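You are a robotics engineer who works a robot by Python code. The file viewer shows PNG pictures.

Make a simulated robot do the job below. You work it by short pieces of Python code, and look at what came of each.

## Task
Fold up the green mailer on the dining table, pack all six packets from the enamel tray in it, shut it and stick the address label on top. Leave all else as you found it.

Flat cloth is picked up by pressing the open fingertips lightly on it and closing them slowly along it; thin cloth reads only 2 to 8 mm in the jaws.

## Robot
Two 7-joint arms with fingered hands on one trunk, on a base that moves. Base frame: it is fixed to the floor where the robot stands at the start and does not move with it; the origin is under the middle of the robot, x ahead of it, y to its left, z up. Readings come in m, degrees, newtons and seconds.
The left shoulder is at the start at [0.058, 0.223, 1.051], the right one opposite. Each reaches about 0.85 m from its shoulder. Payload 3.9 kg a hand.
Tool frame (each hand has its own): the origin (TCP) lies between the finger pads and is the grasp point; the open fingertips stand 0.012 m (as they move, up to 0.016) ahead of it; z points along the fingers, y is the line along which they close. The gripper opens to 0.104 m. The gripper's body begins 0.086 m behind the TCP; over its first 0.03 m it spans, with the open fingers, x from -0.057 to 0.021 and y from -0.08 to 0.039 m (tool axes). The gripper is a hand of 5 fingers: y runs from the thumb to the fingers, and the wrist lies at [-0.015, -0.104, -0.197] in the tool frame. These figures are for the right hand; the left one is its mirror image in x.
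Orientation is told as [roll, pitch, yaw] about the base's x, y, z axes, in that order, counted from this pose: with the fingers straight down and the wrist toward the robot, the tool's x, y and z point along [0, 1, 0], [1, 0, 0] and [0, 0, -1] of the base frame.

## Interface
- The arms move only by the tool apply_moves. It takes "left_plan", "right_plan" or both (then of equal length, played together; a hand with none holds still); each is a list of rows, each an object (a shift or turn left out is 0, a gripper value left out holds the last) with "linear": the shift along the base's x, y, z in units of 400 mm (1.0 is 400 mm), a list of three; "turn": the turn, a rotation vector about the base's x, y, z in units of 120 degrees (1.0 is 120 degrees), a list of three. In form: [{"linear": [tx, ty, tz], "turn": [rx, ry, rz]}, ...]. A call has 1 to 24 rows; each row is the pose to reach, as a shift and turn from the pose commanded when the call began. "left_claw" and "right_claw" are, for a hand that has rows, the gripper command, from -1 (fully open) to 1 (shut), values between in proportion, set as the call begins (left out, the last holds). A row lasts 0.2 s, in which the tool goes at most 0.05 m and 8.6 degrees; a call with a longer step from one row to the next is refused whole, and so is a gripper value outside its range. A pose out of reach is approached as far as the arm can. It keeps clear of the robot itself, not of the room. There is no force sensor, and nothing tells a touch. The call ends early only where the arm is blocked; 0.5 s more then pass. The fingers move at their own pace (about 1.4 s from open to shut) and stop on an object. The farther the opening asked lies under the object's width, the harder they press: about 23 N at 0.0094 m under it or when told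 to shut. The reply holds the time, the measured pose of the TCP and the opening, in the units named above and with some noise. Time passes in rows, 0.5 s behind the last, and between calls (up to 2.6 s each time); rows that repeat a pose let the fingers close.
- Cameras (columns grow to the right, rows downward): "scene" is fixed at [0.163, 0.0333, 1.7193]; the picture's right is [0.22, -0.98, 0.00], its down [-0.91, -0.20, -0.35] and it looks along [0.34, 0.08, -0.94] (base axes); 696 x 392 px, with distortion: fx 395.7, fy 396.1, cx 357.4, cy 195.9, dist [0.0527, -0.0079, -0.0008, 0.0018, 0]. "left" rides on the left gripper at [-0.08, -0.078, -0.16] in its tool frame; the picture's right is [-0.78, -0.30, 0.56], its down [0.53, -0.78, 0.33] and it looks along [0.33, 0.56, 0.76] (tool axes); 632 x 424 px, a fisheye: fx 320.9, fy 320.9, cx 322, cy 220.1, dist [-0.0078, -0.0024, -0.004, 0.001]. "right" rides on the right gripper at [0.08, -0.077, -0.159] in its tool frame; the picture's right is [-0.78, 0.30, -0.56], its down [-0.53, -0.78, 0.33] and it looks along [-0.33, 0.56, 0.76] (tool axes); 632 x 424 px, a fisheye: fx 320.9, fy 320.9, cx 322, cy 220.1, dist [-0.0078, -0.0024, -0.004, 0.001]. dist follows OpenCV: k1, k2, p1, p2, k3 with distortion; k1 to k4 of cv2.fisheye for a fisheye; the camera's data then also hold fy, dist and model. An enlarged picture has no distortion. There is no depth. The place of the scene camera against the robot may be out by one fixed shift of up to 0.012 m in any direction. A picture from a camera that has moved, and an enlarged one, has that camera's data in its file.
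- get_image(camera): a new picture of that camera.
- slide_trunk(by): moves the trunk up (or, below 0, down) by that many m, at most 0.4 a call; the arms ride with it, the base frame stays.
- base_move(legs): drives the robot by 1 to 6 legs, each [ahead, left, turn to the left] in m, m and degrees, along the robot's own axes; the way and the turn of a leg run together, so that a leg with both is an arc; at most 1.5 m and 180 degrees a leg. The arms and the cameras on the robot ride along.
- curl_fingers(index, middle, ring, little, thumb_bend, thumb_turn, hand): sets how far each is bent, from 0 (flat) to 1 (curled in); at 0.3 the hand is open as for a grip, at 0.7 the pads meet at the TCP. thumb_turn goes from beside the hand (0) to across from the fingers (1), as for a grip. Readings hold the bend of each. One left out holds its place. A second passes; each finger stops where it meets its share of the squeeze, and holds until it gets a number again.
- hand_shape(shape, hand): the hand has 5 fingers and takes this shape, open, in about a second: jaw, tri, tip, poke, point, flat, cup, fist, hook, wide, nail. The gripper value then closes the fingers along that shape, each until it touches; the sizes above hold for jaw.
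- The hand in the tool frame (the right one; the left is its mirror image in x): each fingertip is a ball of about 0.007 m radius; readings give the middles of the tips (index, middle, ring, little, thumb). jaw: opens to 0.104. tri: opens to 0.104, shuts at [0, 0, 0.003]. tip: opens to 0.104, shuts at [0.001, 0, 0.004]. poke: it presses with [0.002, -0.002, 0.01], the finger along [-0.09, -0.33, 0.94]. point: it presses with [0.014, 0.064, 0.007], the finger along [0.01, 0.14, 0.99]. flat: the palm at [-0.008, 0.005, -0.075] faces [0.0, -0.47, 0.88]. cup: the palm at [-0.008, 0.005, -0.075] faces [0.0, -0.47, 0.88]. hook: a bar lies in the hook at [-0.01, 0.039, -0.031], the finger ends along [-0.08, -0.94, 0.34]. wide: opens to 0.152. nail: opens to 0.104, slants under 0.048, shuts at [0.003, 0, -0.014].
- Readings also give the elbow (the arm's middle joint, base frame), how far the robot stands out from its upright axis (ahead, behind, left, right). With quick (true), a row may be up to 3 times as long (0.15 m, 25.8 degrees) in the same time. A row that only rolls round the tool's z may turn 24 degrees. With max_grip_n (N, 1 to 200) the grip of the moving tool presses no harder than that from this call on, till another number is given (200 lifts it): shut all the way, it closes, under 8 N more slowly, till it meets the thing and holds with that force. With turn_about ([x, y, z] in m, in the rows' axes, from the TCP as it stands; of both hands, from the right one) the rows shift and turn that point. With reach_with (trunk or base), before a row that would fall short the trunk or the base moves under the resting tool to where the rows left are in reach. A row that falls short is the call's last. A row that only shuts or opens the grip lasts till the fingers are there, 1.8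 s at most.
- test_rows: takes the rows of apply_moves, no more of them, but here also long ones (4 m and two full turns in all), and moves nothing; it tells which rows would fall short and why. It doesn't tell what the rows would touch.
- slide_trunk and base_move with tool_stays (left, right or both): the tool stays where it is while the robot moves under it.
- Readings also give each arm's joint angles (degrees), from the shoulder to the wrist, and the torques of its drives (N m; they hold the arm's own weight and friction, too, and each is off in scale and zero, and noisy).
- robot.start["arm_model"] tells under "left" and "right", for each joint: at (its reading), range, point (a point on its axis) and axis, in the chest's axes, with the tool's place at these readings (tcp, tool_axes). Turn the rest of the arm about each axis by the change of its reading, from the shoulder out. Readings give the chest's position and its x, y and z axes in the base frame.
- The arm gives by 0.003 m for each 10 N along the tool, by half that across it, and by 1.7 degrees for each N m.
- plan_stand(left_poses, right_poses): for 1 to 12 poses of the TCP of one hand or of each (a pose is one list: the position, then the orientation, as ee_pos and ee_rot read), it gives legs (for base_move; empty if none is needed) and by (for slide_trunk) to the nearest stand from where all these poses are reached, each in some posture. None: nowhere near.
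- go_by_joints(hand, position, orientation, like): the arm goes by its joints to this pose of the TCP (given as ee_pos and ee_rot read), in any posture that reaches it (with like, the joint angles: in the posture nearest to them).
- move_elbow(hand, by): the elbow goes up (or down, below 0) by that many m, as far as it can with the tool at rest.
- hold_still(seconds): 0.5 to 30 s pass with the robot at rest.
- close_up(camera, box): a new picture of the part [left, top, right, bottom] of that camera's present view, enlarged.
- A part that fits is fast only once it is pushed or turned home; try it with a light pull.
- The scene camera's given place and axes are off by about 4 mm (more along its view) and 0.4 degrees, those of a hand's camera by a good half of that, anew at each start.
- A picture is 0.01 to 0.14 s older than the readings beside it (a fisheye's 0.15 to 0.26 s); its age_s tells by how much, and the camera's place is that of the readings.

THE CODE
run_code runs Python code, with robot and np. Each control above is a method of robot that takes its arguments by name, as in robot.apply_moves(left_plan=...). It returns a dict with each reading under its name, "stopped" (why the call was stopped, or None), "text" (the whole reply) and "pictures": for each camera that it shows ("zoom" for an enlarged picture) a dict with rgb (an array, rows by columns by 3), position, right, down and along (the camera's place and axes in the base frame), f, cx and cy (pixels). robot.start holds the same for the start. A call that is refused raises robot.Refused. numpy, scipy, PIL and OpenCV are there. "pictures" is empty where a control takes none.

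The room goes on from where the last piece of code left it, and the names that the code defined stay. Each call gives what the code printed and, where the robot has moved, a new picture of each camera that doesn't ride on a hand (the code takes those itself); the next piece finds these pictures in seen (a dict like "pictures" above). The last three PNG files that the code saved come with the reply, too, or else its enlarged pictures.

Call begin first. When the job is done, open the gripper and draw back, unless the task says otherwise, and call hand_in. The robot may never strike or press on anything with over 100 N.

Request:
begin()

```text
The code runs in /workdir/runs/start0.
time_s: 0.0
left_ee_pos: [0.4722, 0.1751, 0.9891]
left_ee_rot: [0.1, 0.1, 0.0]
left_width: 0.1037
left_shape: jaw
left_bend: [0.3, 0.3, 0.3, 0.3, 0.3, 0.97]
left_fingertips: [[-0.0062, 0.0576, 0.0033], [0.0116, 0.0575, 0.0034], [0.0276, 0.0601, 0.0001], [0.0433, 0.0566, -0.0188], [0.0003, -0.0593, 0.0018]]
left_joint angles: [84.8, 39.5, -42.4, 122.6, 60.3, -115.3, 59.8]
left_joint torques: [10.61, 1.55, 5.36, -0.01, -0.77, 0.28, 0.08]
left_elbow: [0.3147, 0.4204, 0.9984]
right_ee_pos: [0.569, -0.1536, 0.997]
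right_ee_rot: [0.0, 0.2, 0.0]
right_width: 0.1037
right_shape: jaw
right_bend: [0.3, 0.3, 0.3, 0.3, 0.3, 0.97]
right_fingertips: [[0.0054, 0.0586, 0.003], [-0.011, 0.0588, 0.0035], [-0.0283, 0.0589, 0.0006], [-0.0433, 0.0565, -0.0195], [0.0001, -0.0592, 0.0013]]
right_joint angles: [96.2, 35.2, -58.2, 100.7, -120.9, 100.3, -126.7]
right_joint torques: [15.23, -0.95, 7.12, 0.06, -0.62, -0.86, -0.04]
right_elbow: [0.3344, -0.398, 1.0451]
trunk travel left (down, up): [-0.175, 0.216]
robot x, y, heading: [0.0014, -0.0028, -0.2]
stands out: [0.645, 0.423, 0.498, 0.476]
chest position: [0.0212, 0.0005, 1.0546]
chest axes: [[0.9856, 0.0, -0.1688], [0.0, 1.0, -0.0001], [0.1688, 0.0001, 0.9856]]
at 0 s; pictures: scene
```

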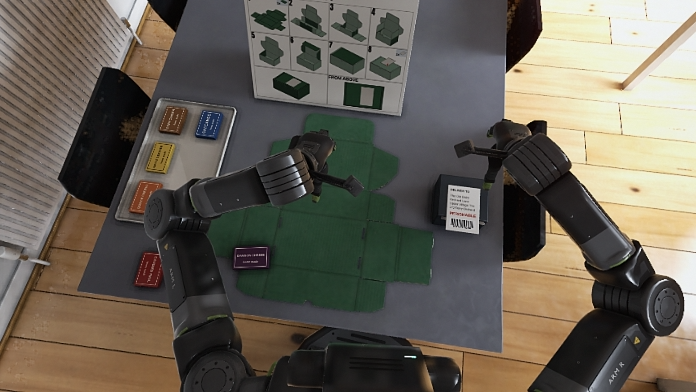

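```python
import json
print({k:v for k,v in robot.start.items() if k not in('pictures',)})
from PIL import Image
def save(p,name): Image.fromarray(p['rgb']).save(name)
r=robot.close_up(camera='scene',box=[235,0,425,120]); save(r['pictures']['zoom'],'a.png'); print(r['text'])
r=robot.close_up(camera='scene',box=[100,85,300,300]); save(r['pictures']['zoom'],'b.png')
r=robot.close_up(camera='scene',box=[200,100,500,330]); save(r['pictures']['zoom'],'c.png')
```

```text
{'stopped': None, 'text': 'time_s: 0.0\nleft_ee_pos: [0.4722, 0.1751, 0.9891]\nleft_ee_rot: [0.1, 0.1, 0.0]\nleft_width: 0.1037\nleft_shape: jaw\nleft_bend: [0.3, 0.3, 0.3, 0.3, 0.3, 0.97]\nleft_fingertips: [[-0.0062, 0.0576, 0.0033], [0.0116, 0.0575, 0.0034], [0.0276, 0.0601, 0.0001], [0.0433, 0.0566, -0.0188], [0.0003, -0.0593, 0.0018]]\nleft_joint angles: [84.8, 39.5, -42.4, 122.6, 60.3, -115.3, 59.8]\nleft_joint torques: [10.61, 1.55, 5.36, -0.01, -0.77, 0.28, 0.08]\nleft_elbow: [0.3147, 0.4204, 0.9984]\nright_ee_pos: [0.569, -0.1536, 0.997]\nright_ee_rot: [0.0, 0.2, 0.0]\nright_width: 0.1037\nright_shape: jaw\nright_bend: [0.3, 0.3, 0.3, 0.3, 0.3, 0.97]\nright_fingertips: [[0.0054, 0.0586, 0.003], [-0.011, 0.0588, 0.0035], [-0.0283, 0.0589, 0.0006], [-0.0433, 0.0565, -0.0195], [0.0001, -0.0592, 0.0013]]\nright_joint angles: [96.2, 35.2, -58.2, 100.7, -120.9, 100.3, -126.7]\nright_joint torques: [15.23, -0.95, 7.12, 0.06, -0.62, -0.86, -0.04]\nright_elbow: [0.3344, -0.398, 1.0451]\ntrunk travel left (down, up): [-0.175, 0.216]\nrobot x, y, heading: [0.0014, -0.0028, -0.2]\nstands out: [0.645, 0.423, 0.498, 0.476]\nchest position: [0.0212, 0.0005, 1.0546]\nchest axes: [[0.9856, 0.0, -0.1688], [0.0, 1.0, -0.0001], [0.1688, 0.0001, 0.9856]]', 'time_s': 0.0, 'left_ee_pos': [0.4722, 0.1751, 0.9891], 'left_ee_rot':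 [0.1, 0.1, 0.0], 'left_width': 0.1037, 'left_shape': 'jaw', 'left_bend': [0.3, 0.3, 0.3, 0.3, 0.3, 0.97], 'left_fingertips': [[-0.0062, 0.0576, 0.0033], [0.0116, 0.0575, 0.0034], [0.0276, 0.0601, 0.0001], [0.0433, 0.0566, -0.0188], [0.0003, -0.0593, 0.0018]], 'left_joint angles': [84.8, 39.5, -42.4, 122.6, 60.3, -115.3, 59.8], 'left_joint torques': [10.61, 1.55, 5.36, -0.01, -0.77, 0.28, 0.08], 'left_elbow': [0.3147, 0.4204, 0.9984], 'right_ee_pos': [0.569, -0.1536, 0.997], 'right_ee_rot': [0.0, 0.2, 0.0], 'right_width': 0.1037, 'right_shape': 'jaw', 'right_bend': [0.3, 0.3, 0.3, 0.3, 0.3, 0.97], 'right_fingertips': [[0.0054, 0.0586, 0.003], [-0.011, 0.0588, 0.0035], [-0.0283, 0.0589, 0.0006], [-0.0433, 0.0565, -0.0195], [0.0001, -0.0592, 0.0013]], 'right_joint angles': [96.2, 35.2, -58.2, 100.7, -120.9, 100.3, -126.7], 'right_joint torques': [15.23, -0.95, 7.12, 0.06, -0.62, -0.86, -0.04], 'right_elbow': [0.3344, -0.398, 1.0451], 'trunk travel left (down, up)': [-0.175, 0.216], 'robot x, y, heading': [0.0014, -0.0028, -0.2], 'stands out': [0.645, 0.423, 0.498, 0.476], 'chest position': [0.0212, 0.0005, 1.0546], 'chest axes': [[0.9856, 0.0, -0.1688], [0.0, 1.0, -0.0001], [0.1688, 0.0001, 0.9856]], 'arm_model': {'left': {'at': [84.79, 39.45, -42.39, 122.63, 60.34, -115.33, 59.78], 'range': [[-66.0, 170.0], [-23.0, 147.0], [-147.0, 147.0], [2.0, 144.0], [-164.0, 164.0], [-115.0, 115.0], [-172.0, 172.0]], 'point': [[0.0375, 0.1534, 0.0003], [0.0375, 0.2229, 0.0004], [0.113, 0.2854, -0.0064], [0.2993, 0.4207, -0.008], [0.3175, 0.3502, 0.0587], [0.3174, 0.1895, 0.1871], [0.3575, 0.1895, 0.1495]], 'axis': [[0.0, -1.0, -0.0001], [0.0885, -0.0001, 0.9961], [-0.7691, -0.6355, 0.0683], [0.4078, -0.5701, -0.7132], [0.0003, 0.7812, -0.6243], [-0.5916, -0.5032, -0.6299], [-0.7289, -0.0002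, 0.6846]], 'slides': [False, False, False, False, False, False, False], 'tcp': [0.4539, 0.1746, 0.0105], 'tool_axes': [[-0.0001, 1.0, 0.0002], [0.9854, 0.0001, 0.1701], [0.1701, 0.0002, -0.9854]]}, 'right': {'at': [96.18, 35.23, -58.19, 100.67, -120.94, 100.33, -126.68], 'range': [[-66.0, 170.0], [-23.0, 147.0], [-147.0, 147.0], [2.0, 144.0], [-164.0, 164.0], [-115.0, 115.0], [-172.0, 172.0]], 'point': [[0.0375, -0.1537, 0.0003], [0.0375, -0.2232, 0.0003], [0.1173, -0.2799, 0.0091], [0.312, -0.3983, 0.0413], [0.3559, -0.3307, 0.0985], [0.4117, -0.1685, 0.2119], [0.4518, -0.1685, 0.1742]], 'axis': [[0.0, -1.0, -0.0001], [0.11, 0.0001, -0.9939], [0.8119, -0.5768, 0.0897], [-0.3956, -0.4307, 0.8112], [0.2716, 0.7889, 0.5513], [-0.5491, 0.5974, -0.5844], [0.7289, 0.0002, -0.6846]], 'slides': [False, False, False, False, False, False, False], 'tcp': [0.5482, -0.1534, 0.0353], 'tool_axes': [[-0.0001, 1.0, 0.0001], [0.9854, 0.0001, 0.1701], [0.1701, 0.0002, -0.9854]]}}}
3.31 times; it has an f, cx and cy of its own
at 0 s; pictures: a.png, b.png, c.png
```

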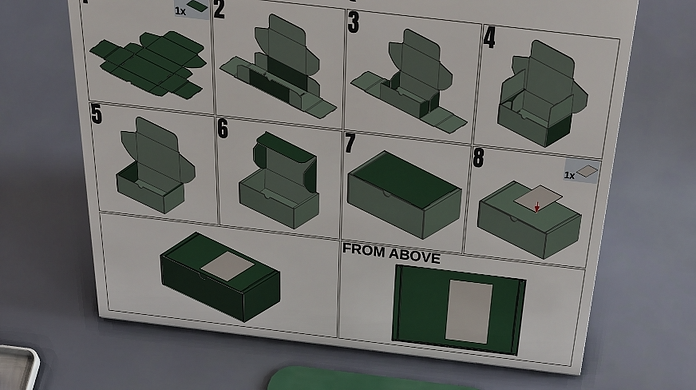

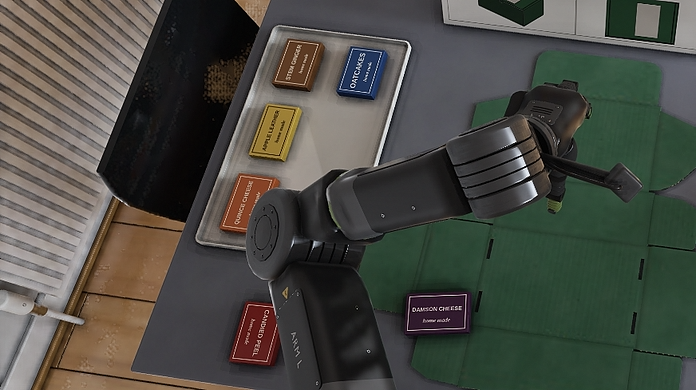

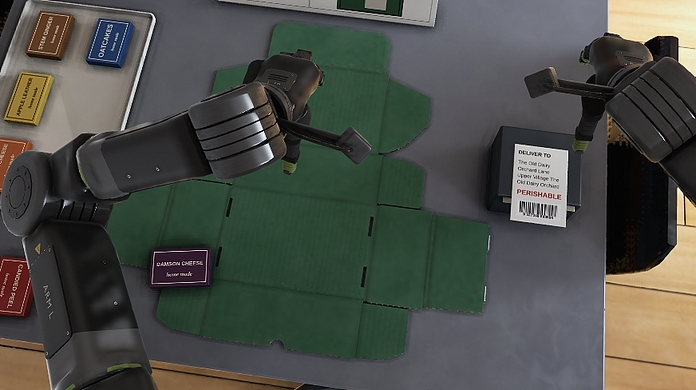

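```python
r=robot.get_image(camera='left'); save(r['pictures']['left'],'a.png'); print({k:v for k,v in r['pictures']['left'].items() if k!='rgb'})
r=robot.get_image(camera='right'); save(r['pictures']['right'],'b.png')
print({k:v for k,v in robot.start['pictures']['scene'].items() if k!='rgb'})
r=robot.close_up(camera='scene',box=[245,0,335,55]); save(r['pictures']['zoom'],'c.png'); print({k:v for k,v in r['pictures']['zoom'].items() if k!='rgb'})
```

```text
{'position': array([0.396 , 0.0948, 1.1493]), 'right': array([-0.2982, -0.7764, -0.5553]), 'down': array([-0.7771,  0.5352, -0.3311]), 'along': array([ 0.5542,  0.3328, -0.763 ]), 'f': 320.9, 'cx': 322.0, 'cy': 220.1, 'fy': 320.9, 'dist': array([-0.0078, -0.0024, -0.004 ,  0.001 ]), 'model': 'fisheye', 'age_s': 0.221}
{'position': array([0.163 , 0.0333, 1.7193]), 'right': array([ 0.2167, -0.9762,  0.    ]), 'down': array([-0.9137, -0.2028, -0.3523]), 'along': array([ 0.3439,  0.0763, -0.9359]), 'f': 395.7, 'cx': 357.4, 'cy': 195.9, 'fy': 396.1, 'dist': array([ 0.0527, -0.0079, -0.0008,  0.0018,  0.    ]), 'model': 'radial', 'age_s': 0.101}
{'position': array([0.163 , 0.0333, 1.7193]), 'right': array([ 0.2167, -0.9762,  0.    ]), 'down': array([-0.9137, -0.2028, -0.3523]), 'along': array([ 0.3439,  0.0763, -0.9359]), 'f': 2864.7, 'cx': 832.1, 'cy': 1398.2, 'age_s': 0.101}
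at 0 s; pictures: a.png, b.png, c.png
```

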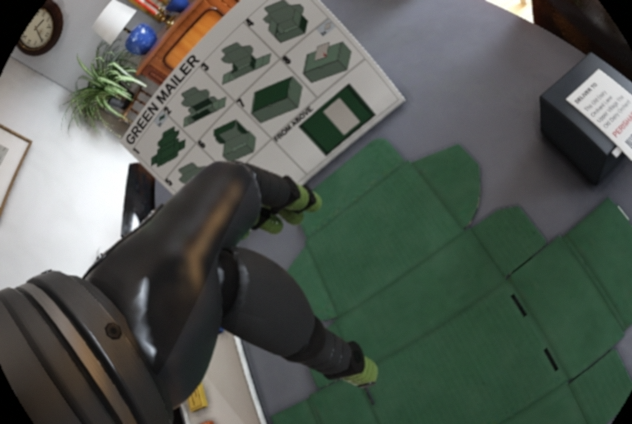

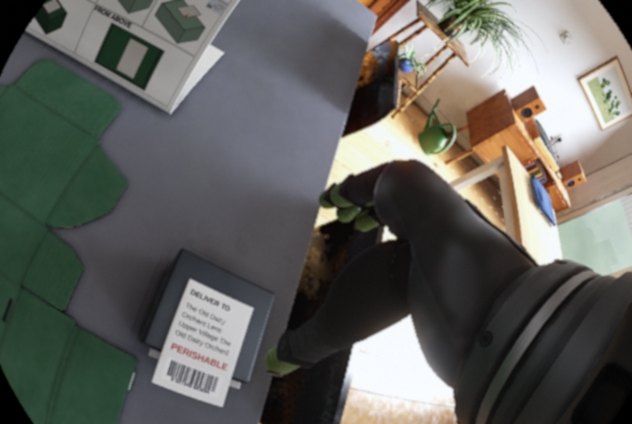

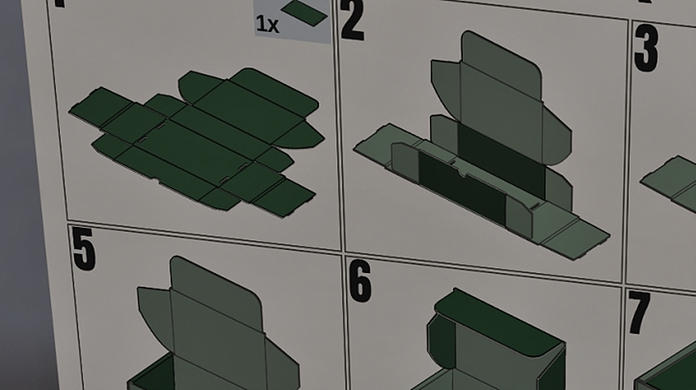

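```python
r=robot.close_up(camera='scene',box=[320,0,410,50]); save(r['pictures']['zoom'],'a.png')
r=robot.close_up(camera='scene',box=[250,30,335,75]); save(r['pictures']['zoom'],'b.png')
r=robot.close_up(camera='scene',box=[320,38,410,88]); save(r['pictures']['zoom'],'c.png')
```

```text
at 0 s; pictures: a.png, b.png, c.png
```

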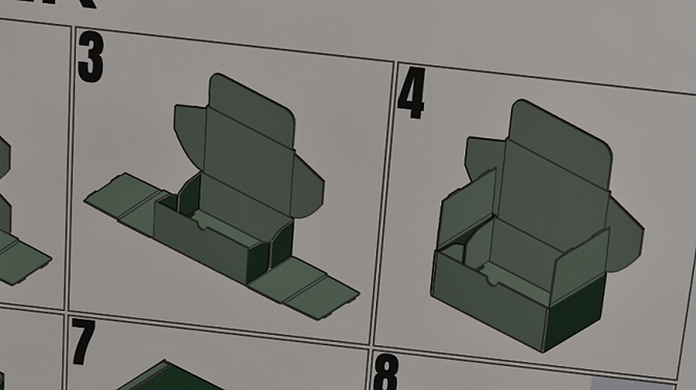

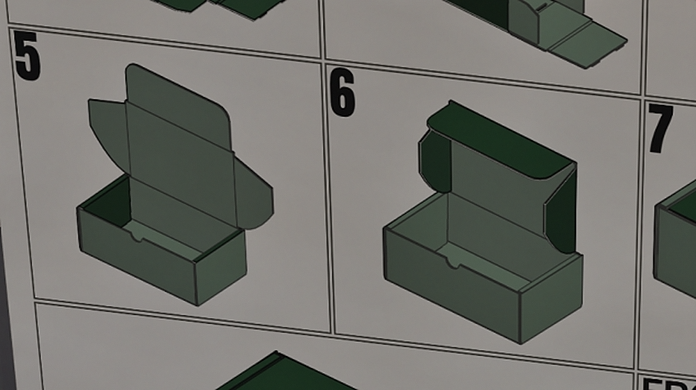

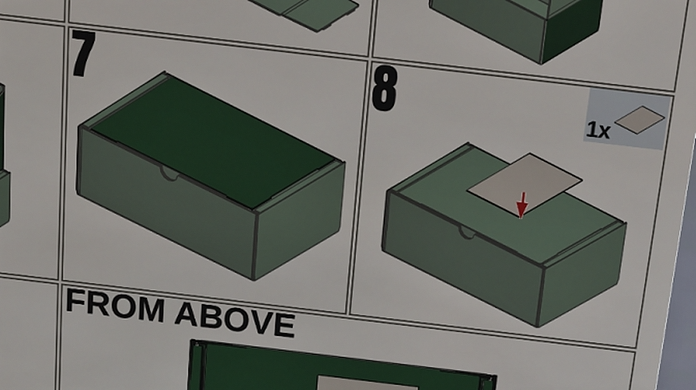

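```python
lib = r'''
import numpy as np, cv2
from PIL import Image, ImageDraw
from scipy.spatial.transform import Rotation as Ro, Slerp
np.set_printoptions(precision=4, suppress=True, linewidth=160)
R0=np.array([[0,1,0],[1,0,0],[0,0,-1.]]).T
def rpy2R(r): return Ro.from_euler('xyz',r,degrees=True).as_matrix()@R0
def R2rpy(R): return Ro.from_matrix(R@R0.T).as_euler('xyz',degrees=True)
def rot(ax,deg):
    ax=np.array({'x':[1,0,0],'y':[0,1,0],'z':[0,0,1]}[ax] if isinstance(ax,str) else ax,float)
    return Ro.from_rotvec(ax/np.linalg.norm(ax)*np.radians(deg)).as_matrix()
def unit(v): v=np.array(v,float); return v/np.linalg.norm(v)
def save(p,name): Image.fromarray(p['rgb'] if isinstance(p,dict) else p).save(name)
def ray(p,uv):
    uv=np.array(uv,float).reshape(-1,1,2)
    K=np.array([[p['f'],0,p['cx']],[0,p.get('fy',p['f']),p['cy']],[0,0,1]])
    m=p.get('model')
    if m=='fisheye': n=cv2.fisheye.undistortPoints(uv,K,np.array(p['dist'],float))
    elif m=='radial': n=cv2.undistortPoints(uv,K,np.array(p['dist'],float))
    else: n=(uv-[p['cx'],p['cy']])/p['f']
    n=n.reshape(-1,2)
    d=n[:,:1]*np.array(p['right'])+n[:,1:]*np.array(p['down'])+np.array(p['along'])
    return d/np.linalg.norm(d,axis=1,keepdims=True)
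def onz(p,uv,z):
    d=ray(p,uv); o=np.array(p['position']); t=(z-o[2])/d[:,2]
    r=o+d*t[:,None]; return r[0] if len(r)==1 else r
def onplane(p,uv,pt,n):
    d=ray(p,uv); o=np.array(p['position']); t=((np.array(pt)-o)@n)/(d@n)
    r=o+d*t[:,None]; return r[0] if len(r)==1 else r
def proj(p,X):
    X=np.array(X,float).reshape(-1,3)-p['position']
    c=np.stack([X@p['right'],X@p['down'],X@p['along']],1)
    m=p.get('model'); fy=p.get('fy',p['f'])
    if m=='fisheye':
        r=np.hypot(c[:,0],c[:,1])+1e-12; th=np.arctan2(r,c[:,2]); k=p['dist']
        td=th*(1+k[0]*th**2+k[1]*th**4+k[2]*th**6+k[3]*th**8)
        x=c[:,0]/r*td; y=c[:,1]/r*td
    else:
        x=c[:,0]/c[:,2]; y=c[:,1]/c[:,2]
        if m=='radial':
            k1,k2,p1,p2,k3=p['dist']; r2=x*x+y*y; s=1+k1*r2+k2*r2**2+k3*r2**3
            x,y=x*s+2*p1*x*y+p2*(r2+2*x*x), y*s+p1*(r2+2*y*y)+2*p2*x*y
    return np.stack([x*p['f']+p['cx'],y*fy+p['cy']],1)
def tri(obs):
    A=np.zeros((3,3)); b=np.zeros(3); L=[]
    for p,uv in obs:
        d=ray(p,uv)[0]; o=np.array(p['position']); M=np.eye(3)-np.outer(d,d); A+=M; b+=M@o; L.append((M,o))
    X=np.linalg.solve(A,b); return X,[round(float(np.linalg.norm(M@(X-o))),4) for M,o in L]
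def ortho(p,z,x0,x1,y0,y1,res=0.001,grid=0.05):
    xs=np.arange(x1,x0,-res); ys=np.arange(y1,y0,-res)
    Y,X=np.meshgrid(ys,xs); P=np.stack([X,Y,np.full_like(X,z)],-1).reshape(-1,3)
    uv=proj(p,P).reshape(len(xs),len(ys),2).astype(np.float32)
    return cv2.remap(p['rgb'],uv[...,0],uv[...,1],cv2.INTER_CUBIC)
def gam(im,g=0.7): return (255*(im/255.)**g).astype(np.uint8)
def cam(c): return robot.get_image(camera=c)['pictures'][c]
def zoom(c,box): return robot.close_up(camera=c,box=[int(b) for b in box])['pictures']['zoom']
def upd(r):
    S['r']=r; return r
def meas(h,r=None):
    r=r or S['r']; return np.array(r[h+'_ee_pos'],float),rpy2R(r[h+'_ee_rot'])
def sync(*hs):
    for h in hs or ('left','right'): S[h]=meas(h)
def show(r=None):
    r=r or S['r']
    for h in('left','right'):
        p,R=meas(h,r); cp,cR=S[h]
        print(h,p,r[h+'_ee_rot'],'w',r[h+'_width'],'err',np.round((p-cp)*1000,1),round(float(np.degrees(Ro.from_matrix(R@cR.T).magnitude())),1),'q',r[h+'_joint angles'],'elb',r[h+'_elbow'])
    print('t',r['time_s'],'stopped',r['stopped'])
def row(h,p,R):
    p0,Rr=S[h]
    return {'linear':[float(v) for v in (np.array(p)-p0)/0.4],'turn':[float(v) for v in Ro.from_matrix(R@Rr.T).as_rotvec()/np.radians(120)]}
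def nsteps(a,b,step,dstep):
    return max(1,int(np.ceil(max(np.linalg.norm(np.array(b[0])-a[0])/step,np.degrees(Ro.from_matrix(b[1]@a[1].T).magnitude())/dstep)-1e-6)))
def interp(a,b,n):
    rv=Ro.from_matrix(b[1]@a[1].T).as_rotvec()
    return [(a[0]+(np.array(b[0])-a[0])*k/n,Ro.from_rotvec(rv*k/n).as_matrix()@a[1]) for k in range(1,n+1)]
def play(left=None,right=None,lc=None,rc=None,**kw):
    P={h:v for h,v in(('left',left),('right',right)) if v}
    n=len(next(iter(P.values())))
    for i in range(0,n,24):
        a={h+'_plan':[row(h,*q) for q in v[i:i+24]] for h,v in P.items()}
        if lc is not None: a['left_claw']=lc
        if rc is not None: a['right_claw']=rc
        r=upd(robot.apply_moves(**a,**kw))
        if r['stopped']:
            print('STOPPED',r['stopped']); sync(*P); return r
        for h,v in P.items():
            q=v[i:i+24][-1]; S[h]=(np.array(q[0],float),q[1])
    return r
def norm(h,w):
    if isinstance(w,tuple): w=[w]
    out=[]; cur=S[h]
    for p,R in w:
        p=cur[0] if p is None else np.array(p,float)
        R=cur[1] if R is None else np.array(R,float)
        if R.shape==(3,): R=rpy2R(R)
        cur=(p,R); out.append(cur)
    return out
def rows_for(left=None,right=None,step=0.03,dstep=7):
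    W={h:norm(h,v) for h,v in(('left',left),('right',right)) if v is not None}
    m=max(len(v) for v in W.values()); out={h:[] for h in W}; cur={h:S[h] for h in W}
    for i in range(m):
        tg={h:v[min(i,len(v)-1)] for h,v in W.items()}
        n=max(nsteps(cur[h],tg[h],step,dstep) for h in W)
        for h in W: out[h]+=interp(cur[h],tg[h],n); cur[h]=tg[h]
    return out
def move(left=None,right=None,step=0.03,dstep=7,lc=None,rc=None,**kw):
    return play(**rows_for(left,right,step,dstep),lc=lc,rc=rc,**kw)
def test(left=None,right=None):
    a={h+'_plan':[row(h,*q) for q in norm(h,v)] for h,v in(('left',left),('right',right)) if v is not None}
    return robot.test_rows(**a)['text']
def claw(h,c,n=1,**kw):
    return play(**{h:[S[h]]*n},**{h[0]+'c':c},**kw)
def w2c(w): return float(np.clip(1-2*w/0.104,-1,1))
def gj(h,p,R,like=None):
    R=np.array(R,float)
    if R.shape==(3,): R=rpy2R(R)
    a=dict(hand=h,position=[float(v) for v in p],orientation=[float(v) for v in R2rpy(R)])
    if like is not None: a['like']=[float(v) for v in like]
    r=upd(robot.go_by_joints(**a))
    if r['stopped']: print('STOPPED',r['stopped']); sync(h)
    else: S[h]=(np.array(p,float),R)
    return r
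def shape(h,s): return upd(robot.hand_shape(shape=s,hand=h))
def tips(h,r=None):
    r=r or S['r']; p,R=meas(h,r); return p+np.array(r[h+'_fingertips'])@R.T
'''
open('lib.py','w').write(lib)
S={}
exec(lib)
upd(robot.start); sync()
P0=robot.start['pictures']['scene']
L0=cam('left'); Rr0=cam('right')
print(test(left=([0.40,0.45,1.10],[0,0,-60])))
print(test(left=([0.25,0.50,1.10],[0,0,0])))
```

```text
every row is in reach
left fingertips at the last pose, as now bent (base frame): [[0.423, 0.396, 1.098], [0.438, 0.404, 1.097], [0.453, 0.412, 1.101], [0.465, 0.422, 1.12], [0.369, 0.501, 1.099]]
every row is in reach
left fingertips at the last pose, as now bent (base frame): [[0.307, 0.494, 1.098], [0.308, 0.511, 1.097], [0.309, 0.528, 1.101], [0.306, 0.543, 1.12], [0.19, 0.5, 1.099]]
at 0 s; pictures: scene
```

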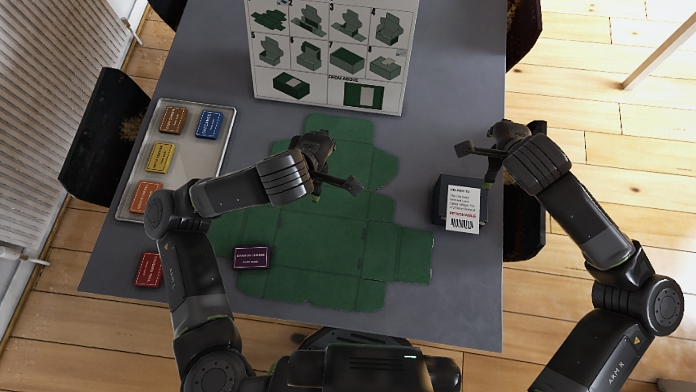

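```python
move(left=[([0.45,0.25,1.10],[0,0,0]),([0.22,0.50,1.10],[0,0,0])],step=0.04); show()
L1=cam('left'); save(L1,'a.png')
```

```text
left [0.2197 0.4993 1.0999] [0.1, 0.1, 0.0] w 0.1037 err [-0.3 -0.7 -0.1] 0.1 q [99.0, 117.3, -36.0, 111.9, 112.7, -101.3, 4.7] elb [-0.0829, 0.521, 1.0695]
right [ 0.5687 -0.1534  0.9964] [-0.1, 0.2, 0.0] w 0.1037 err [-0.3  0.2 -0.6] 0.1 q [96.2, 35.2, -58.2, 100.3, -120.9, 100.2, -126.9] elb [0.3365, -0.3947, 1.0457]
t 3.9 stopped None
at 4 s; pictures: scene, a.png
```

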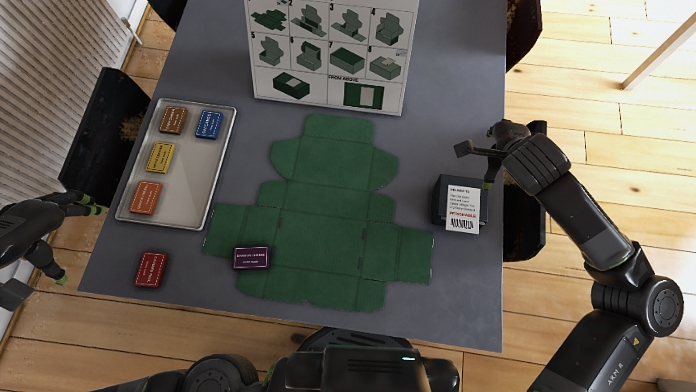

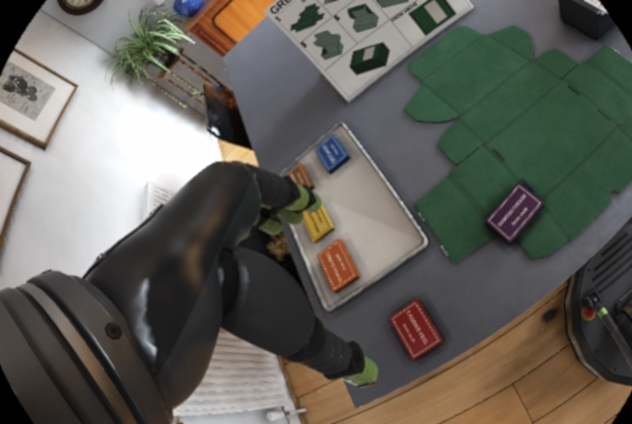

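```python
P1=seen['scene']
Z1=zoom('scene',[195,105,445,320]); save(Z1,'a.png')
print(Z1['rgb'].shape)
print(tri([(P1,(203,250)),(L1,(452,263))]))
print(tri([(P1,(434,233)),(L0,(609,198)),(Rr0,(136,358))]))
print(tri([(P1,(402,116)),(L0,(405,100)),(Rr0,(170,113))]))
print(tri([(P1,(255,99)),(L1,(348,102))]))
print(tri([(P1,(78,290)),(L1,(357,408))]))
Z2=zoom('scene',[420,160,510,245]); save(Z2,'b.png')
```

```text
(390, 696, 3)
(array([0.2977, 0.4565, 0.7454]), [0.0002, 0.0002])
(array([ 0.4658, -0.0961,  0.7542]), [0.0037, 0.0034, 0.006])
(array([0.7704, 0.0441, 0.7731]), [0.0041, 0.0034, 0.0019])
(array([0.7372, 0.4597, 0.7689]), [0.0052, 0.0052])
(array([0.1433, 0.7326, 0.7076]), [0.0013, 0.0013])
at 4 s; pictures: a.png, b.png
```

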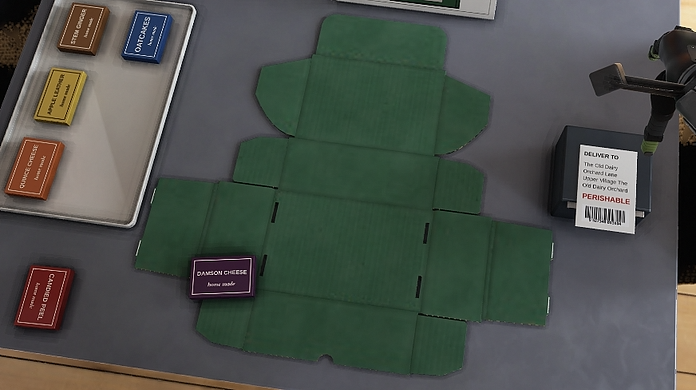

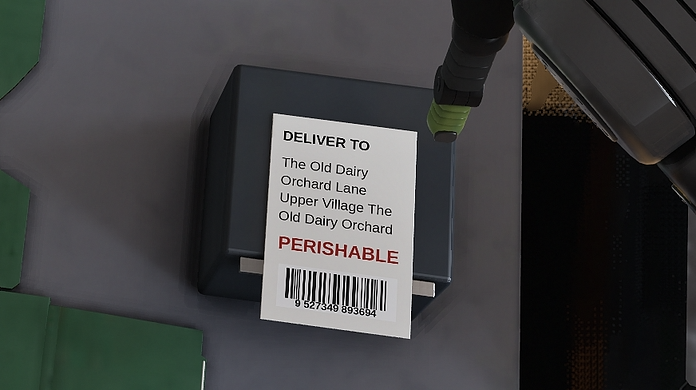

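```python
O=ortho(Z1,0.753,0.15,0.80,-0.20,0.55,res=0.0007)
save(gam(O,0.7),'a.png'); print(O.shape)
Za=zoom('scene',[340,195,445,320]); save(gam(Za['rgb']),'b.png')
Zb=zoom('scene',[300,105,410,205]); save(gam(Zb['rgb']),'c.png')
```

```text
(929, 1072, 3)
at 4 s; pictures: a.png, b.png, c.png
```

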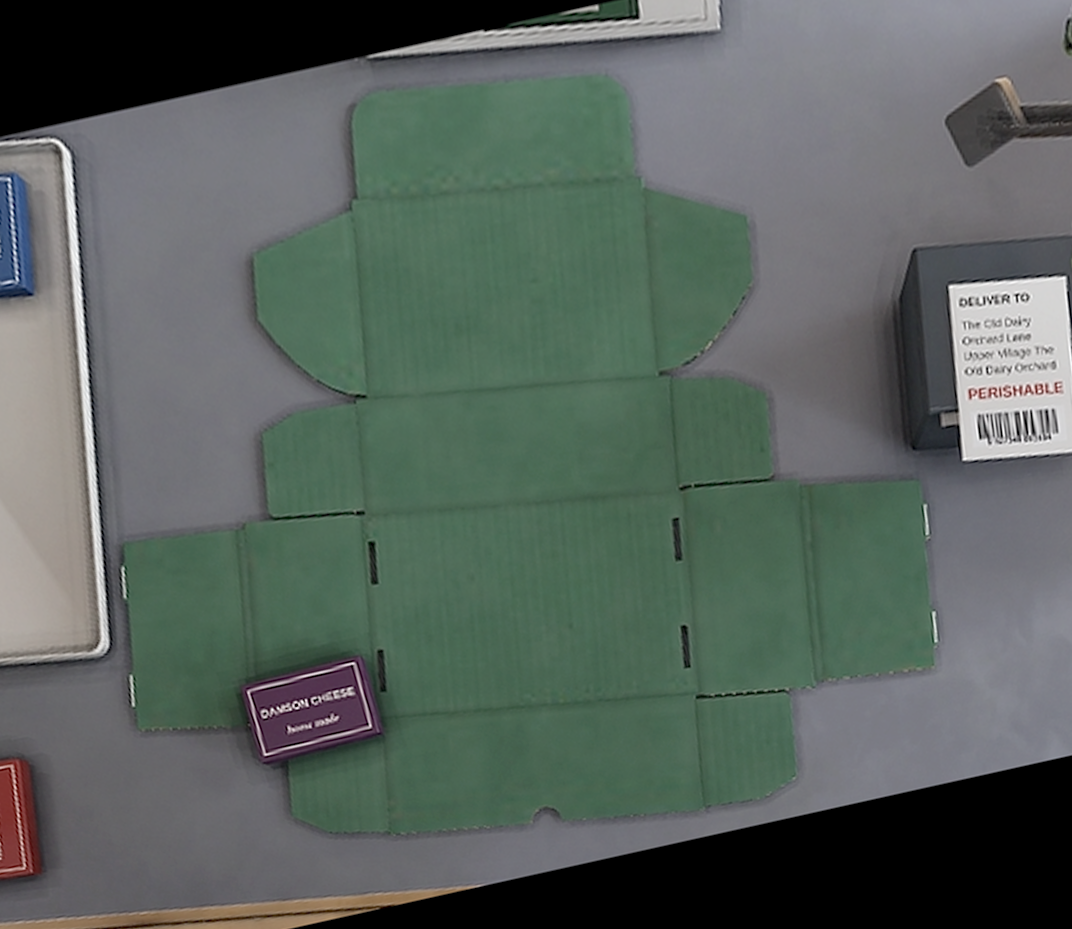

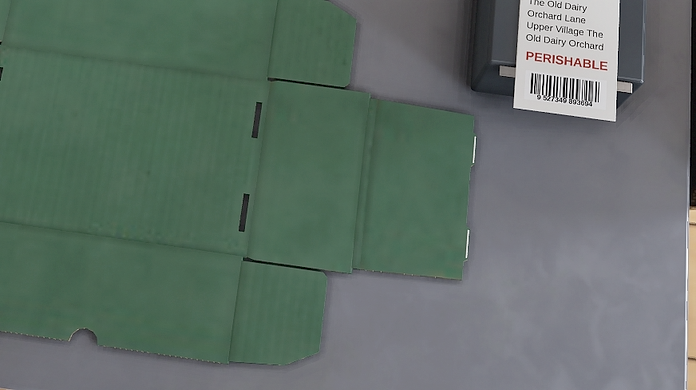

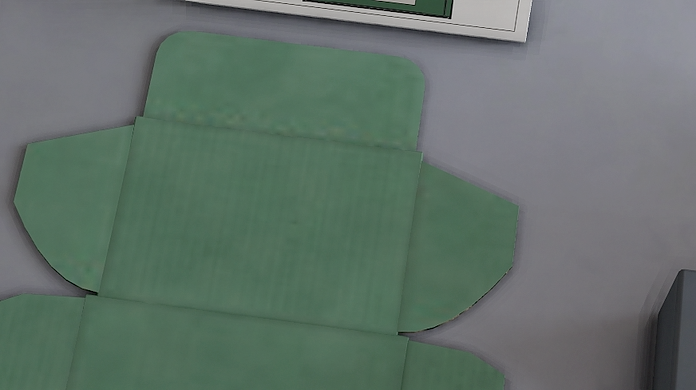

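```python
print(onz(P1,[(78,290),(501,352),(505,60),(190,0)],0.75))
Z=zoom('left',[470,150,632,424]); save(gam(Z['rgb']),'a.png')
Z=zoom('left',[380,0,632,280]); save(gam(Z['rgb']),'b.png')
print(robot.plan_stand(left_poses=[[0.38,0.30,0.78,0,0,0]],right_poses=[[0.38,0.05,0.78,0,0,0]])['text'])
```

```text
[[ 0.1454  0.7036  0.75  ]
 [ 0.2228 -0.284   0.75  ]
 [ 1.032  -0.2202  0.75  ]
 [ 1.0458  0.7686  0.75  ]]
legs: []
by: 0.0
at 4 s; pictures: scene, a.png, b.png
```

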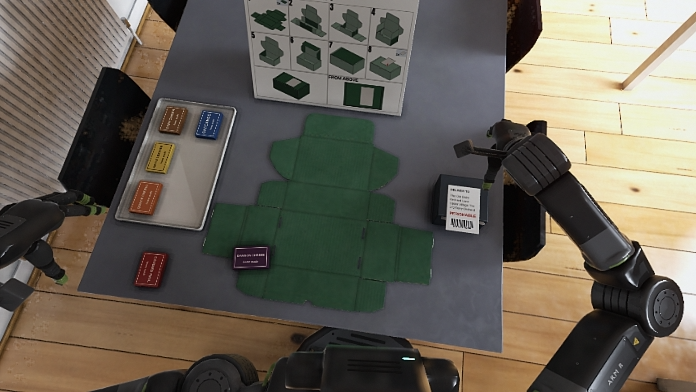

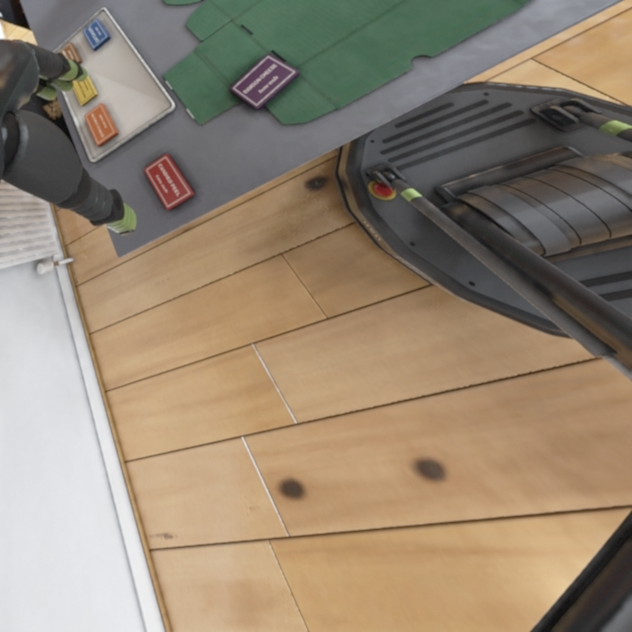

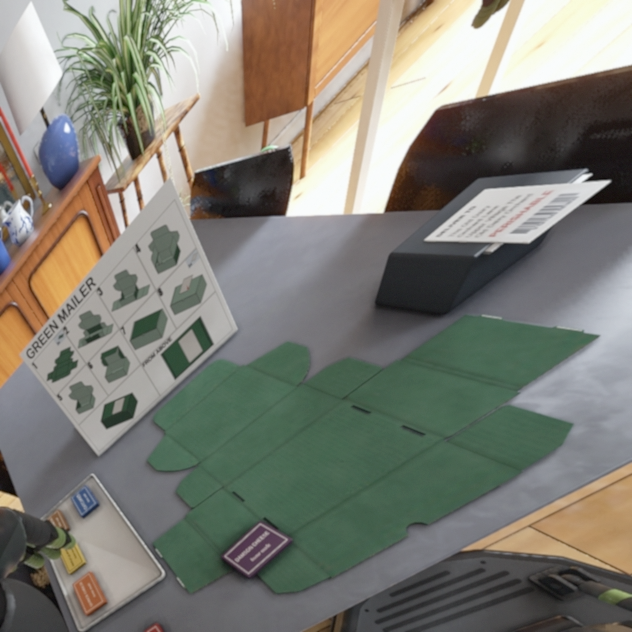

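```python
r=upd(robot.base_move(legs=[[-0.07,0.145,4.5]])); sync(); print(r['text'])
print({k:v for k,v in r['pictures']['scene'].items() if k!='rgb'})
```

```text
time_s: 5.7
left_ee_pos: [0.1055, 0.6588, 1.0999]
left_ee_rot: [-0.1, 0.0, 4.4]
left_width: 0.1037
left_shape: jaw
left_bend: [0.3, 0.3, 0.3, 0.3, 0.3, 0.97]
left_fingertips: [[-0.0062, 0.0576, 0.0033], [0.0116, 0.0575, 0.0034], [0.0276, 0.0601, 0.0001], [0.0433, 0.0566, -0.0188], [0.0003, -0.0593, 0.0018]]
left_joint angles: [99.0, 117.3, -36.0, 111.8, 112.8, -101.3, 4.7]
left_joint torques: [-2.29, 0.26, 5.24, -1.05, -0.01, 0.55, 0.07]
left_elbow: [-0.1965, 0.6527, 1.0665]
right_ee_pos: [0.5042, 0.0342, 0.9978]
right_ee_rot: [-0.2, 0.2, 4.4]
right_width: 0.1037
right_shape: jaw
right_bend: [0.3, 0.3, 0.3, 0.3, 0.3, 0.97]
right_fingertips: [[0.0054, 0.0586, 0.003], [-0.011, 0.0588, 0.0035], [-0.0283, 0.0589, 0.0006], [-0.0433, 0.0565, -0.0195], [0.0001, -0.0592, 0.0013]]
right_joint angles: [96.2, 35.1, -58.3, 100.3, -121.0, 100.2, -126.9]
right_joint torques: [15.17, 0.04, 7.4, 0.16, -0.6, -0.95, -0.1]
right_elbow: [0.2928, -0.228, 1.0456]
trunk travel left (down, up): [-0.175, 0.217]
robot x, y, heading: [-0.0762, 0.1433, 4.2]
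stands out: [0.644, 0.425, 0.589, 0.473]
chest position: [-0.0574, 0.1454, 1.0575]
chest axes: [[0.9832, 0.0741, -0.1667], [-0.0756, 0.9971, -0.0022], [0.1661, 0.0148, 0.986]]
Traceback (most recent call last):
  File "code9", line 2, in <module>
    print({k:v for k,v in r['pictures']['scene'].items() if k!='rgb'})
                          ~~~~~~~~~~~~~^^^^^^^^^
KeyError: 'scene'
at 6 s; pictures: scene
```

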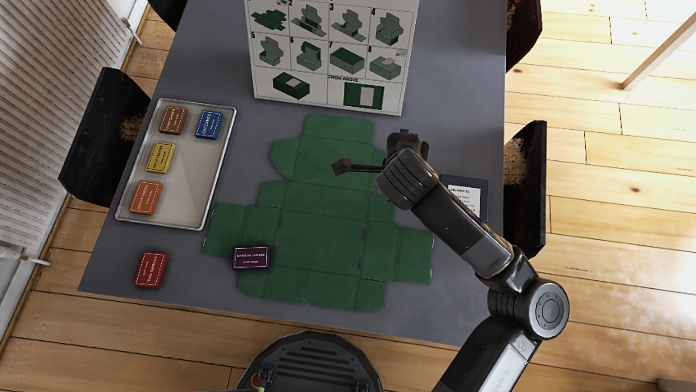

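```python
lib2=r'''
from scipy.optimize import least_squares
AM=robot.start['arm_model']
def chest():
    r=S['r']; return np.array(r['chest position']),np.array(r['chest axes']).T
def fk(h,q,ch=None):
    m=AM[h]; R=np.eye(3); t=np.zeros(3); pts=[]
    for i in range(7):
        p=np.array(m['point'][i]); pts.append(R@p+t)
        Ri=rot(m['axis'][i],q[i]-m['at'][i]); t=R@(p-Ri@p)+t; R=R@Ri
    cp,cR=ch or chest()
    return cp+cR@(R@m['tcp']+t), cR@R@np.array(m['tool_axes']).T, cp+np.array(pts)@cR.T
def ik(h,p,R,q0,ch=None,margin=3):
    rg=np.array(AM[h]['range']); lo,hi=rg[:,0]+margin,rg[:,1]-margin
    q0=np.clip(q0,lo+.01,hi-.01)
    def f(q):
        a,B,_=fk(h,q,ch); return np.r_[(a-p)*1000,Ro.from_matrix(B@R.T).as_rotvec()*300,(q-q0)*0.005]
    s=least_squares(f,q0,bounds=(lo,hi),max_nfev=60); return s.x,float(np.linalg.norm(s.fun[:6]))
def iks(h,p,R,n=14,ch=None):
    rg=np.array(AM[h]['range']); out=[]; rs=np.random.RandomState(0)
    for k in range(n):
        q,e=ik(h,p,R,rs.uniform(rg[:,0],rg[:,1])*0.8 if k else np.array(S['r'][h+'_joint angles']),ch)
        if e<2: out.append(q)
    return out
'''
open('lib2.py','w').write(lib2); exec(lib2)
for h in('left','right'):
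    a,B,pts=fk(h,S['r'][h+'_joint angles']); print(a,meas(h)[0],R2rpy(B)); print((pts-a)@B)
move(left=[([0.40,0.36,1.0],[0,0,4.5])],right=[([0.42,0.0,1.0],[0,0,4.5])],step=0.04); show()
ims=[]
for s in ['jaw','nail','point','poke','flat','hook']:
    r=shape('left',s); print(s,r['left_bend'],r['left_fingertips'],r['left_width'])
    p=cam('right'); c=proj(p,meas('left')[0]+[0,0,0.05])[0]
    if s=='jaw': save(p,'a.png'); print(c)
```

```text
[0.1019 0.6577 1.1024] [0.1055 0.6588 1.0999] [-0.162  -0.0909  4.354 ]
[[-0.3452 -0.1607  0.0519]
 [-0.2757 -0.1607  0.0517]
 [-0.1884 -0.2058  0.0513]
 [ 0.0208 -0.3003  0.034 ]
 [ 0.0315 -0.2407 -0.0441]
 [ 0.0149 -0.1044 -0.1972]
 [ 0.0149 -0.0713 -0.1534]]
[0.5005 0.0337 1.0007] [0.5042 0.0342 0.9978] [-0.1782 -0.119   4.3623]
[[-0.0001 -0.5107 -0.0522]
 [-0.0696 -0.5107 -0.0521]
 [-0.1262 -0.4305 -0.0473]
 [-0.2442 -0.2329 -0.0461]
 [-0.1768 -0.1796 -0.095 ]
 [-0.0151 -0.1045 -0.1972]
 [-0.0151 -0.0714 -0.1533]]
left [0.401  0.3591 1.0004] [0.1, 0.1, 4.2] w 0.1037 err [ 1.  -0.9  0.4] 0.3 q [98.2, 46.2, -58.3, 117.8, 68.0, -103.2, 61.8] elb [0.188, 0.6121, 1.0569]
right [ 0.4182 -0.0013  1.0004] [0.0, 0.2, 4.3] w 0.1037 err [-1.8 -1.3  0.4] 0.3 q [100.4, 47.6, -60.6, 119.6, -110.2, 102.1, -116.5] elb [0.2493, -0.288, 1.0629]
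t 9.2 stopped None
jaw [0.3, 0.3, 0.3, 0.3, 0.3, 0.97] [[-0.0062, 0.0576, 0.0033], [0.0116, 0.0575, 0.0034], [0.0276, 0.0601, 0.0001], [0.0433, 0.0566, -0.0188], [0.0003, -0.0593, 0.0018]] 0.1037
[-38.0904 -39.5487]
nail [0.31, 0.9, 0.93, 0.92, 0.33, 0.97] [[0.0005, 0.0576, 0.0023], [0.0092, -0.0028, -0.0429], [0.024, -0.0076, -0.052], [0.036, -0.009, -0.0553], [0.0003, -0.0593, 0.0018]] 0.0976
point [0.27, 0.98, 0.96, 0.96, 0.87, 0.5] [[-0.0136, 0.0653, -0.0012], [0.0102, -0.0075, -0.0554], [0.0252, -0.0113, -0.0568], [0.0379, -0.0105, -0.0611], [-0.0165, 0.0393, -0.025]] 0.0
poke [0.7, 0.92, 0.93, 0.92, 1.0, 0.94] [[-0.0016, 0.0034, 0.0041], [0.0093, -0.0031, -0.0454], [0.0243, -0.0063, -0.0516], [0.0387, -0.0088, -0.0543], [-0.0104, 0.0004, -0.0393]] 0.0
flat [0.02, 0.03, 0.08, 0.12, 0.75, 0.25] [[-0.0095, 0.0937, -0.0199], [0.0116, 0.1028, -0.0152], [0.0321, 0.0889, -0.0151], [0.0548, 0.069, -0.0304], [-0.0444, 0.0545, -0.0458]] 0.0
hook [0.56, 0.48, 0.54, 0.62, 0.77, 0.12] [[-0.0081, 0.0347, -0.0153], [0.0097, 0.0397, -0.0068], [0.0274, 0.0344, -0.0148], [0.0476, 0.0259, -0.0293], [-0.0486, 0.0501, -0.0432]] 0.0399
at 16 s; pictures: scene, a.png
```

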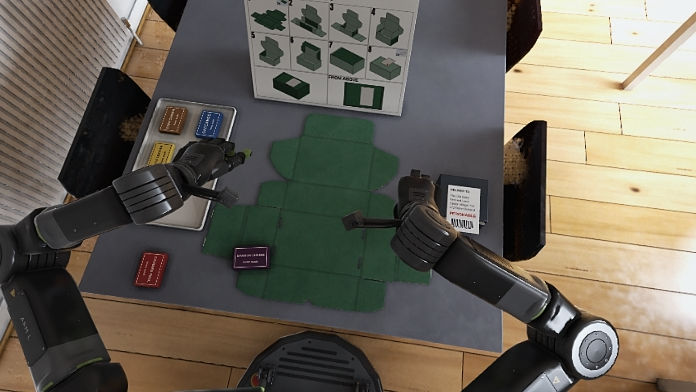

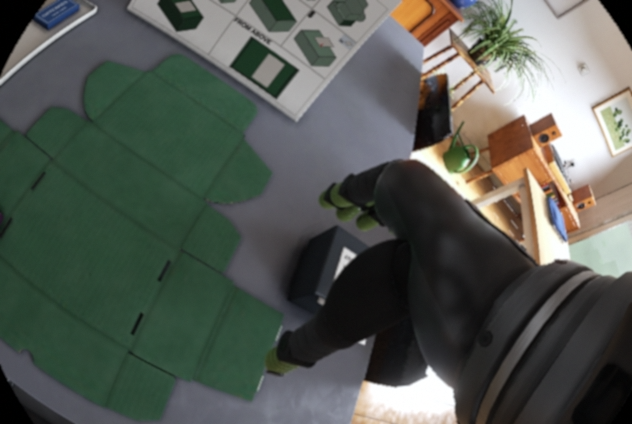

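```python
shape('left','jaw')
print(test(left=([0.36,0.22,1.05],[-75,0,4.5])))
move(left=([0.36,0.22,1.05],[-75,0,4.5]),right=([0.42,-0.08,1.0],None),step=0.04); show()
P=cam('scene'); p,R=meas('left'); c=proj(P,p+R@[0,0.01,-0.06])[0]; print(c)
ims=[]
for s in ['jaw','nail','point','poke','flat','hook']:
    r=shape('left',s)
    Z=zoom('scene',[c[0]-75,c[1]-60,c[0]+75,c[1]+60]); im=gam(Z['rgb'],0.6)[:,120:580].copy()
    cv2.putText(im,s,(5,20),0,0.7,(255,255,0),2); ims.append(im)
save(np.vstack([np.hstack(ims[:3]),np.hstack(ims[3:])]),'a.png')
```

```text
every row is in reach
left fingertips at the last pose, as now bent (base frame): [[0.418, 0.219, 1.056], [0.418, 0.224, 1.039], [0.416, 0.231, 1.023], [0.412, 0.253, 1.013], [0.306, 0.21, 1.054]]
left [0.3603 0.2193 1.0513] [-74.9, 0.0, 4.3] w 0.0942 err [ 0.3 -0.7  1.3] 0.2 q [61.1, 52.2, -34.9, 135.0, 62.8, -47.3, 103.3] elb [0.1199, 0.6338, 0.9332]
right [ 0.4208 -0.0808  1.0009] [0.0, 0.2, 4.3] w 0.1037 err [ 0.8 -0.8  0.9] 0.3 q [97.7, 61.1, -56.6, 119.9, -106.4, 97.1, -127.6] elb [0.1933, -0.3405, 1.0535]
t 19.8 stopped None
[246.8876 192.9348]
at 27 s; pictures: scene, a.png
```

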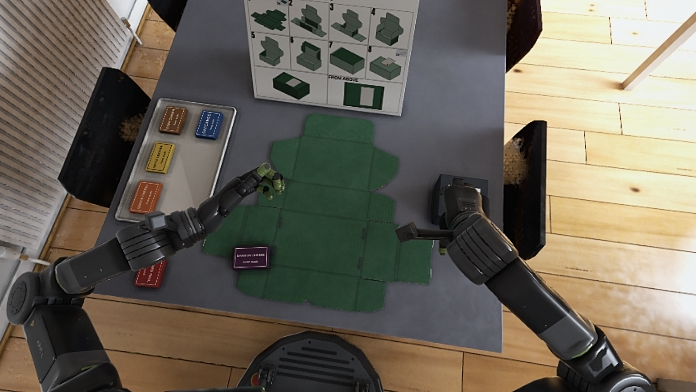

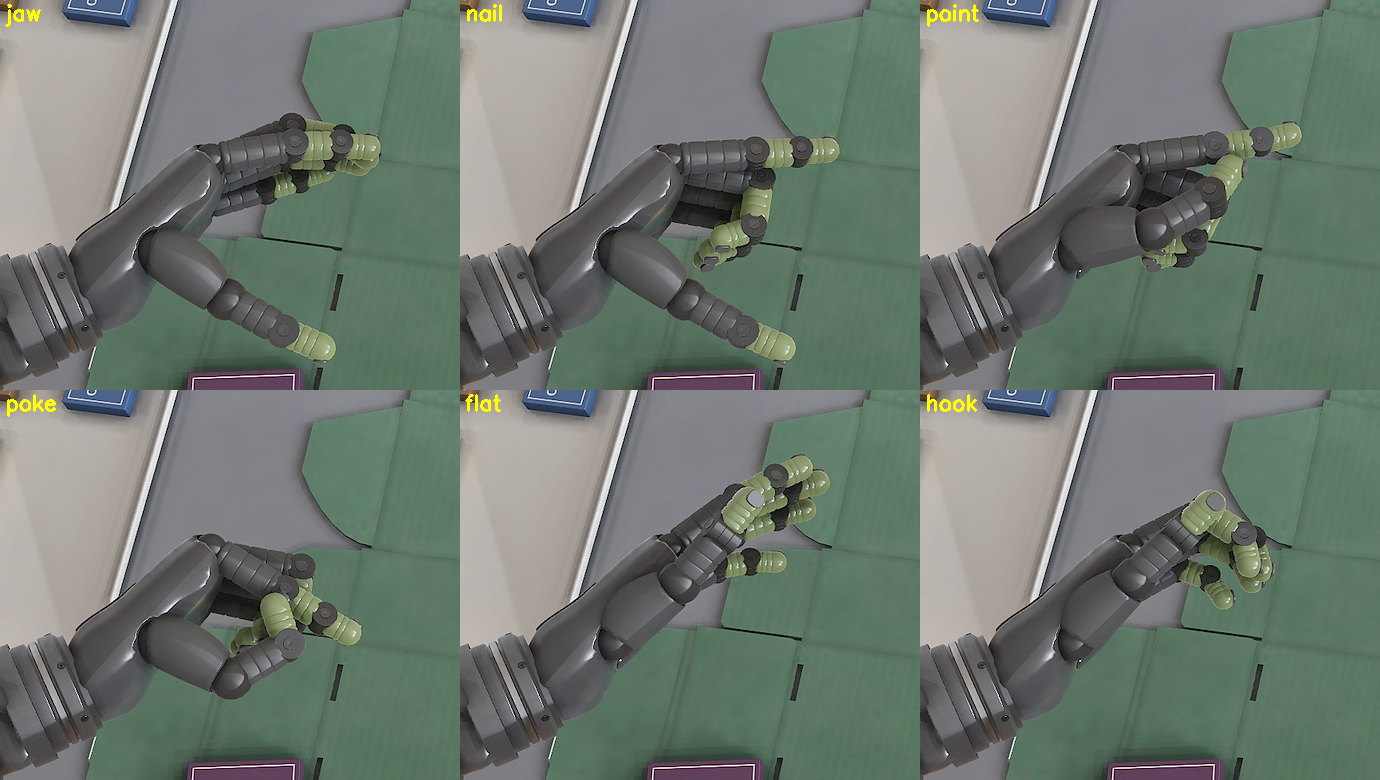

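```python
ims=[]
c=proj(P,p+R@[0,0.005,-0.03])[0]
for s,cl in [('nail',0.1),('nail',0.6),('nail',1),('jaw',0.5),('jaw',1),('tip',1)]:
    if S['r']['left_shape']!=s: shape('left',s)
    r=claw('left',cl); print(s,cl,r['left_width'],r['left_bend'],r['left_fingertips'])
    Z=zoom('scene',[c[0]-50,c[1]-33,c[0]+50,c[1]+33]); im=gam(Z['rgb'],0.6)[:,120:580].copy()
    cv2.putText(im,s+' %.1f'%cl,(5,20),0,0.7,(255,255,0),2); ims.append(im)
save(np.vstack([np.hstack(ims[:3]),np.hstack(ims[3:])]),'a.png')
```

```text
nail 0.1 0.0447 [0.61, 0.93, 0.95, 0.96, 0.39, 1.0] [[-0.0015, 0.0303, -0.0142], [0.0085, -0.004, -0.0473], [0.0256, -0.007, -0.0544], [0.0357, -0.0081, -0.0619], [-0.0008, -0.0311, -0.0137]]
nail 0.6 0.0196 [0.72, 0.93, 0.95, 0.96, 0.5, 1.0] [[-0.0027, 0.0165, -0.013], [0.0085, -0.004, -0.0473], [0.0256, -0.007, -0.0544], [0.0372, -0.0077, -0.0612], [-0.0016, -0.0179, -0.0148]]
nail 1 0.0 [0.76, 0.93, 0.95, 0.96, 0.52, 1.0] [[-0.0036, 0.0047, -0.0132], [0.0085, -0.004, -0.0473], [0.0256, -0.007, -0.0544], [0.0372, -0.0077, -0.0612], [-0.0021, -0.0075, -0.0147]]
jaw 0.5 0.0267 [0.6, 0.6, 0.6, 0.6, 0.59, 1.0] [[-0.0062, 0.02, 0.0038], [0.0118, 0.0183, 0.0035], [0.0267, 0.021, 0.0001], [0.0432, 0.0218, -0.0114], [-0.0002, -0.0198, 0.0022]]
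jaw 1 0.0002 [0.7, 0.71, 0.71, 0.71, 0.7, 1.0] [[-0.0063, 0.005, 0.0038], [0.0113, 0.0032, 0.0038], [0.0272, 0.004, 0.0003], [0.0423, 0.0064, -0.0113], [0.0005, -0.0055, 0.0043]]
tip 1 0.0 [0.7, 0.94, 0.97, 0.97, 0.7, 1.0] [[-0.0015, 0.0026, 0.0043], [0.0088, -0.004, -0.049], [0.0257, -0.0068, -0.0589], [0.0357, -0.008, -0.0631], [-0.0004, -0.006, 0.0038]]
at 42 s; pictures: scene, a.png
```

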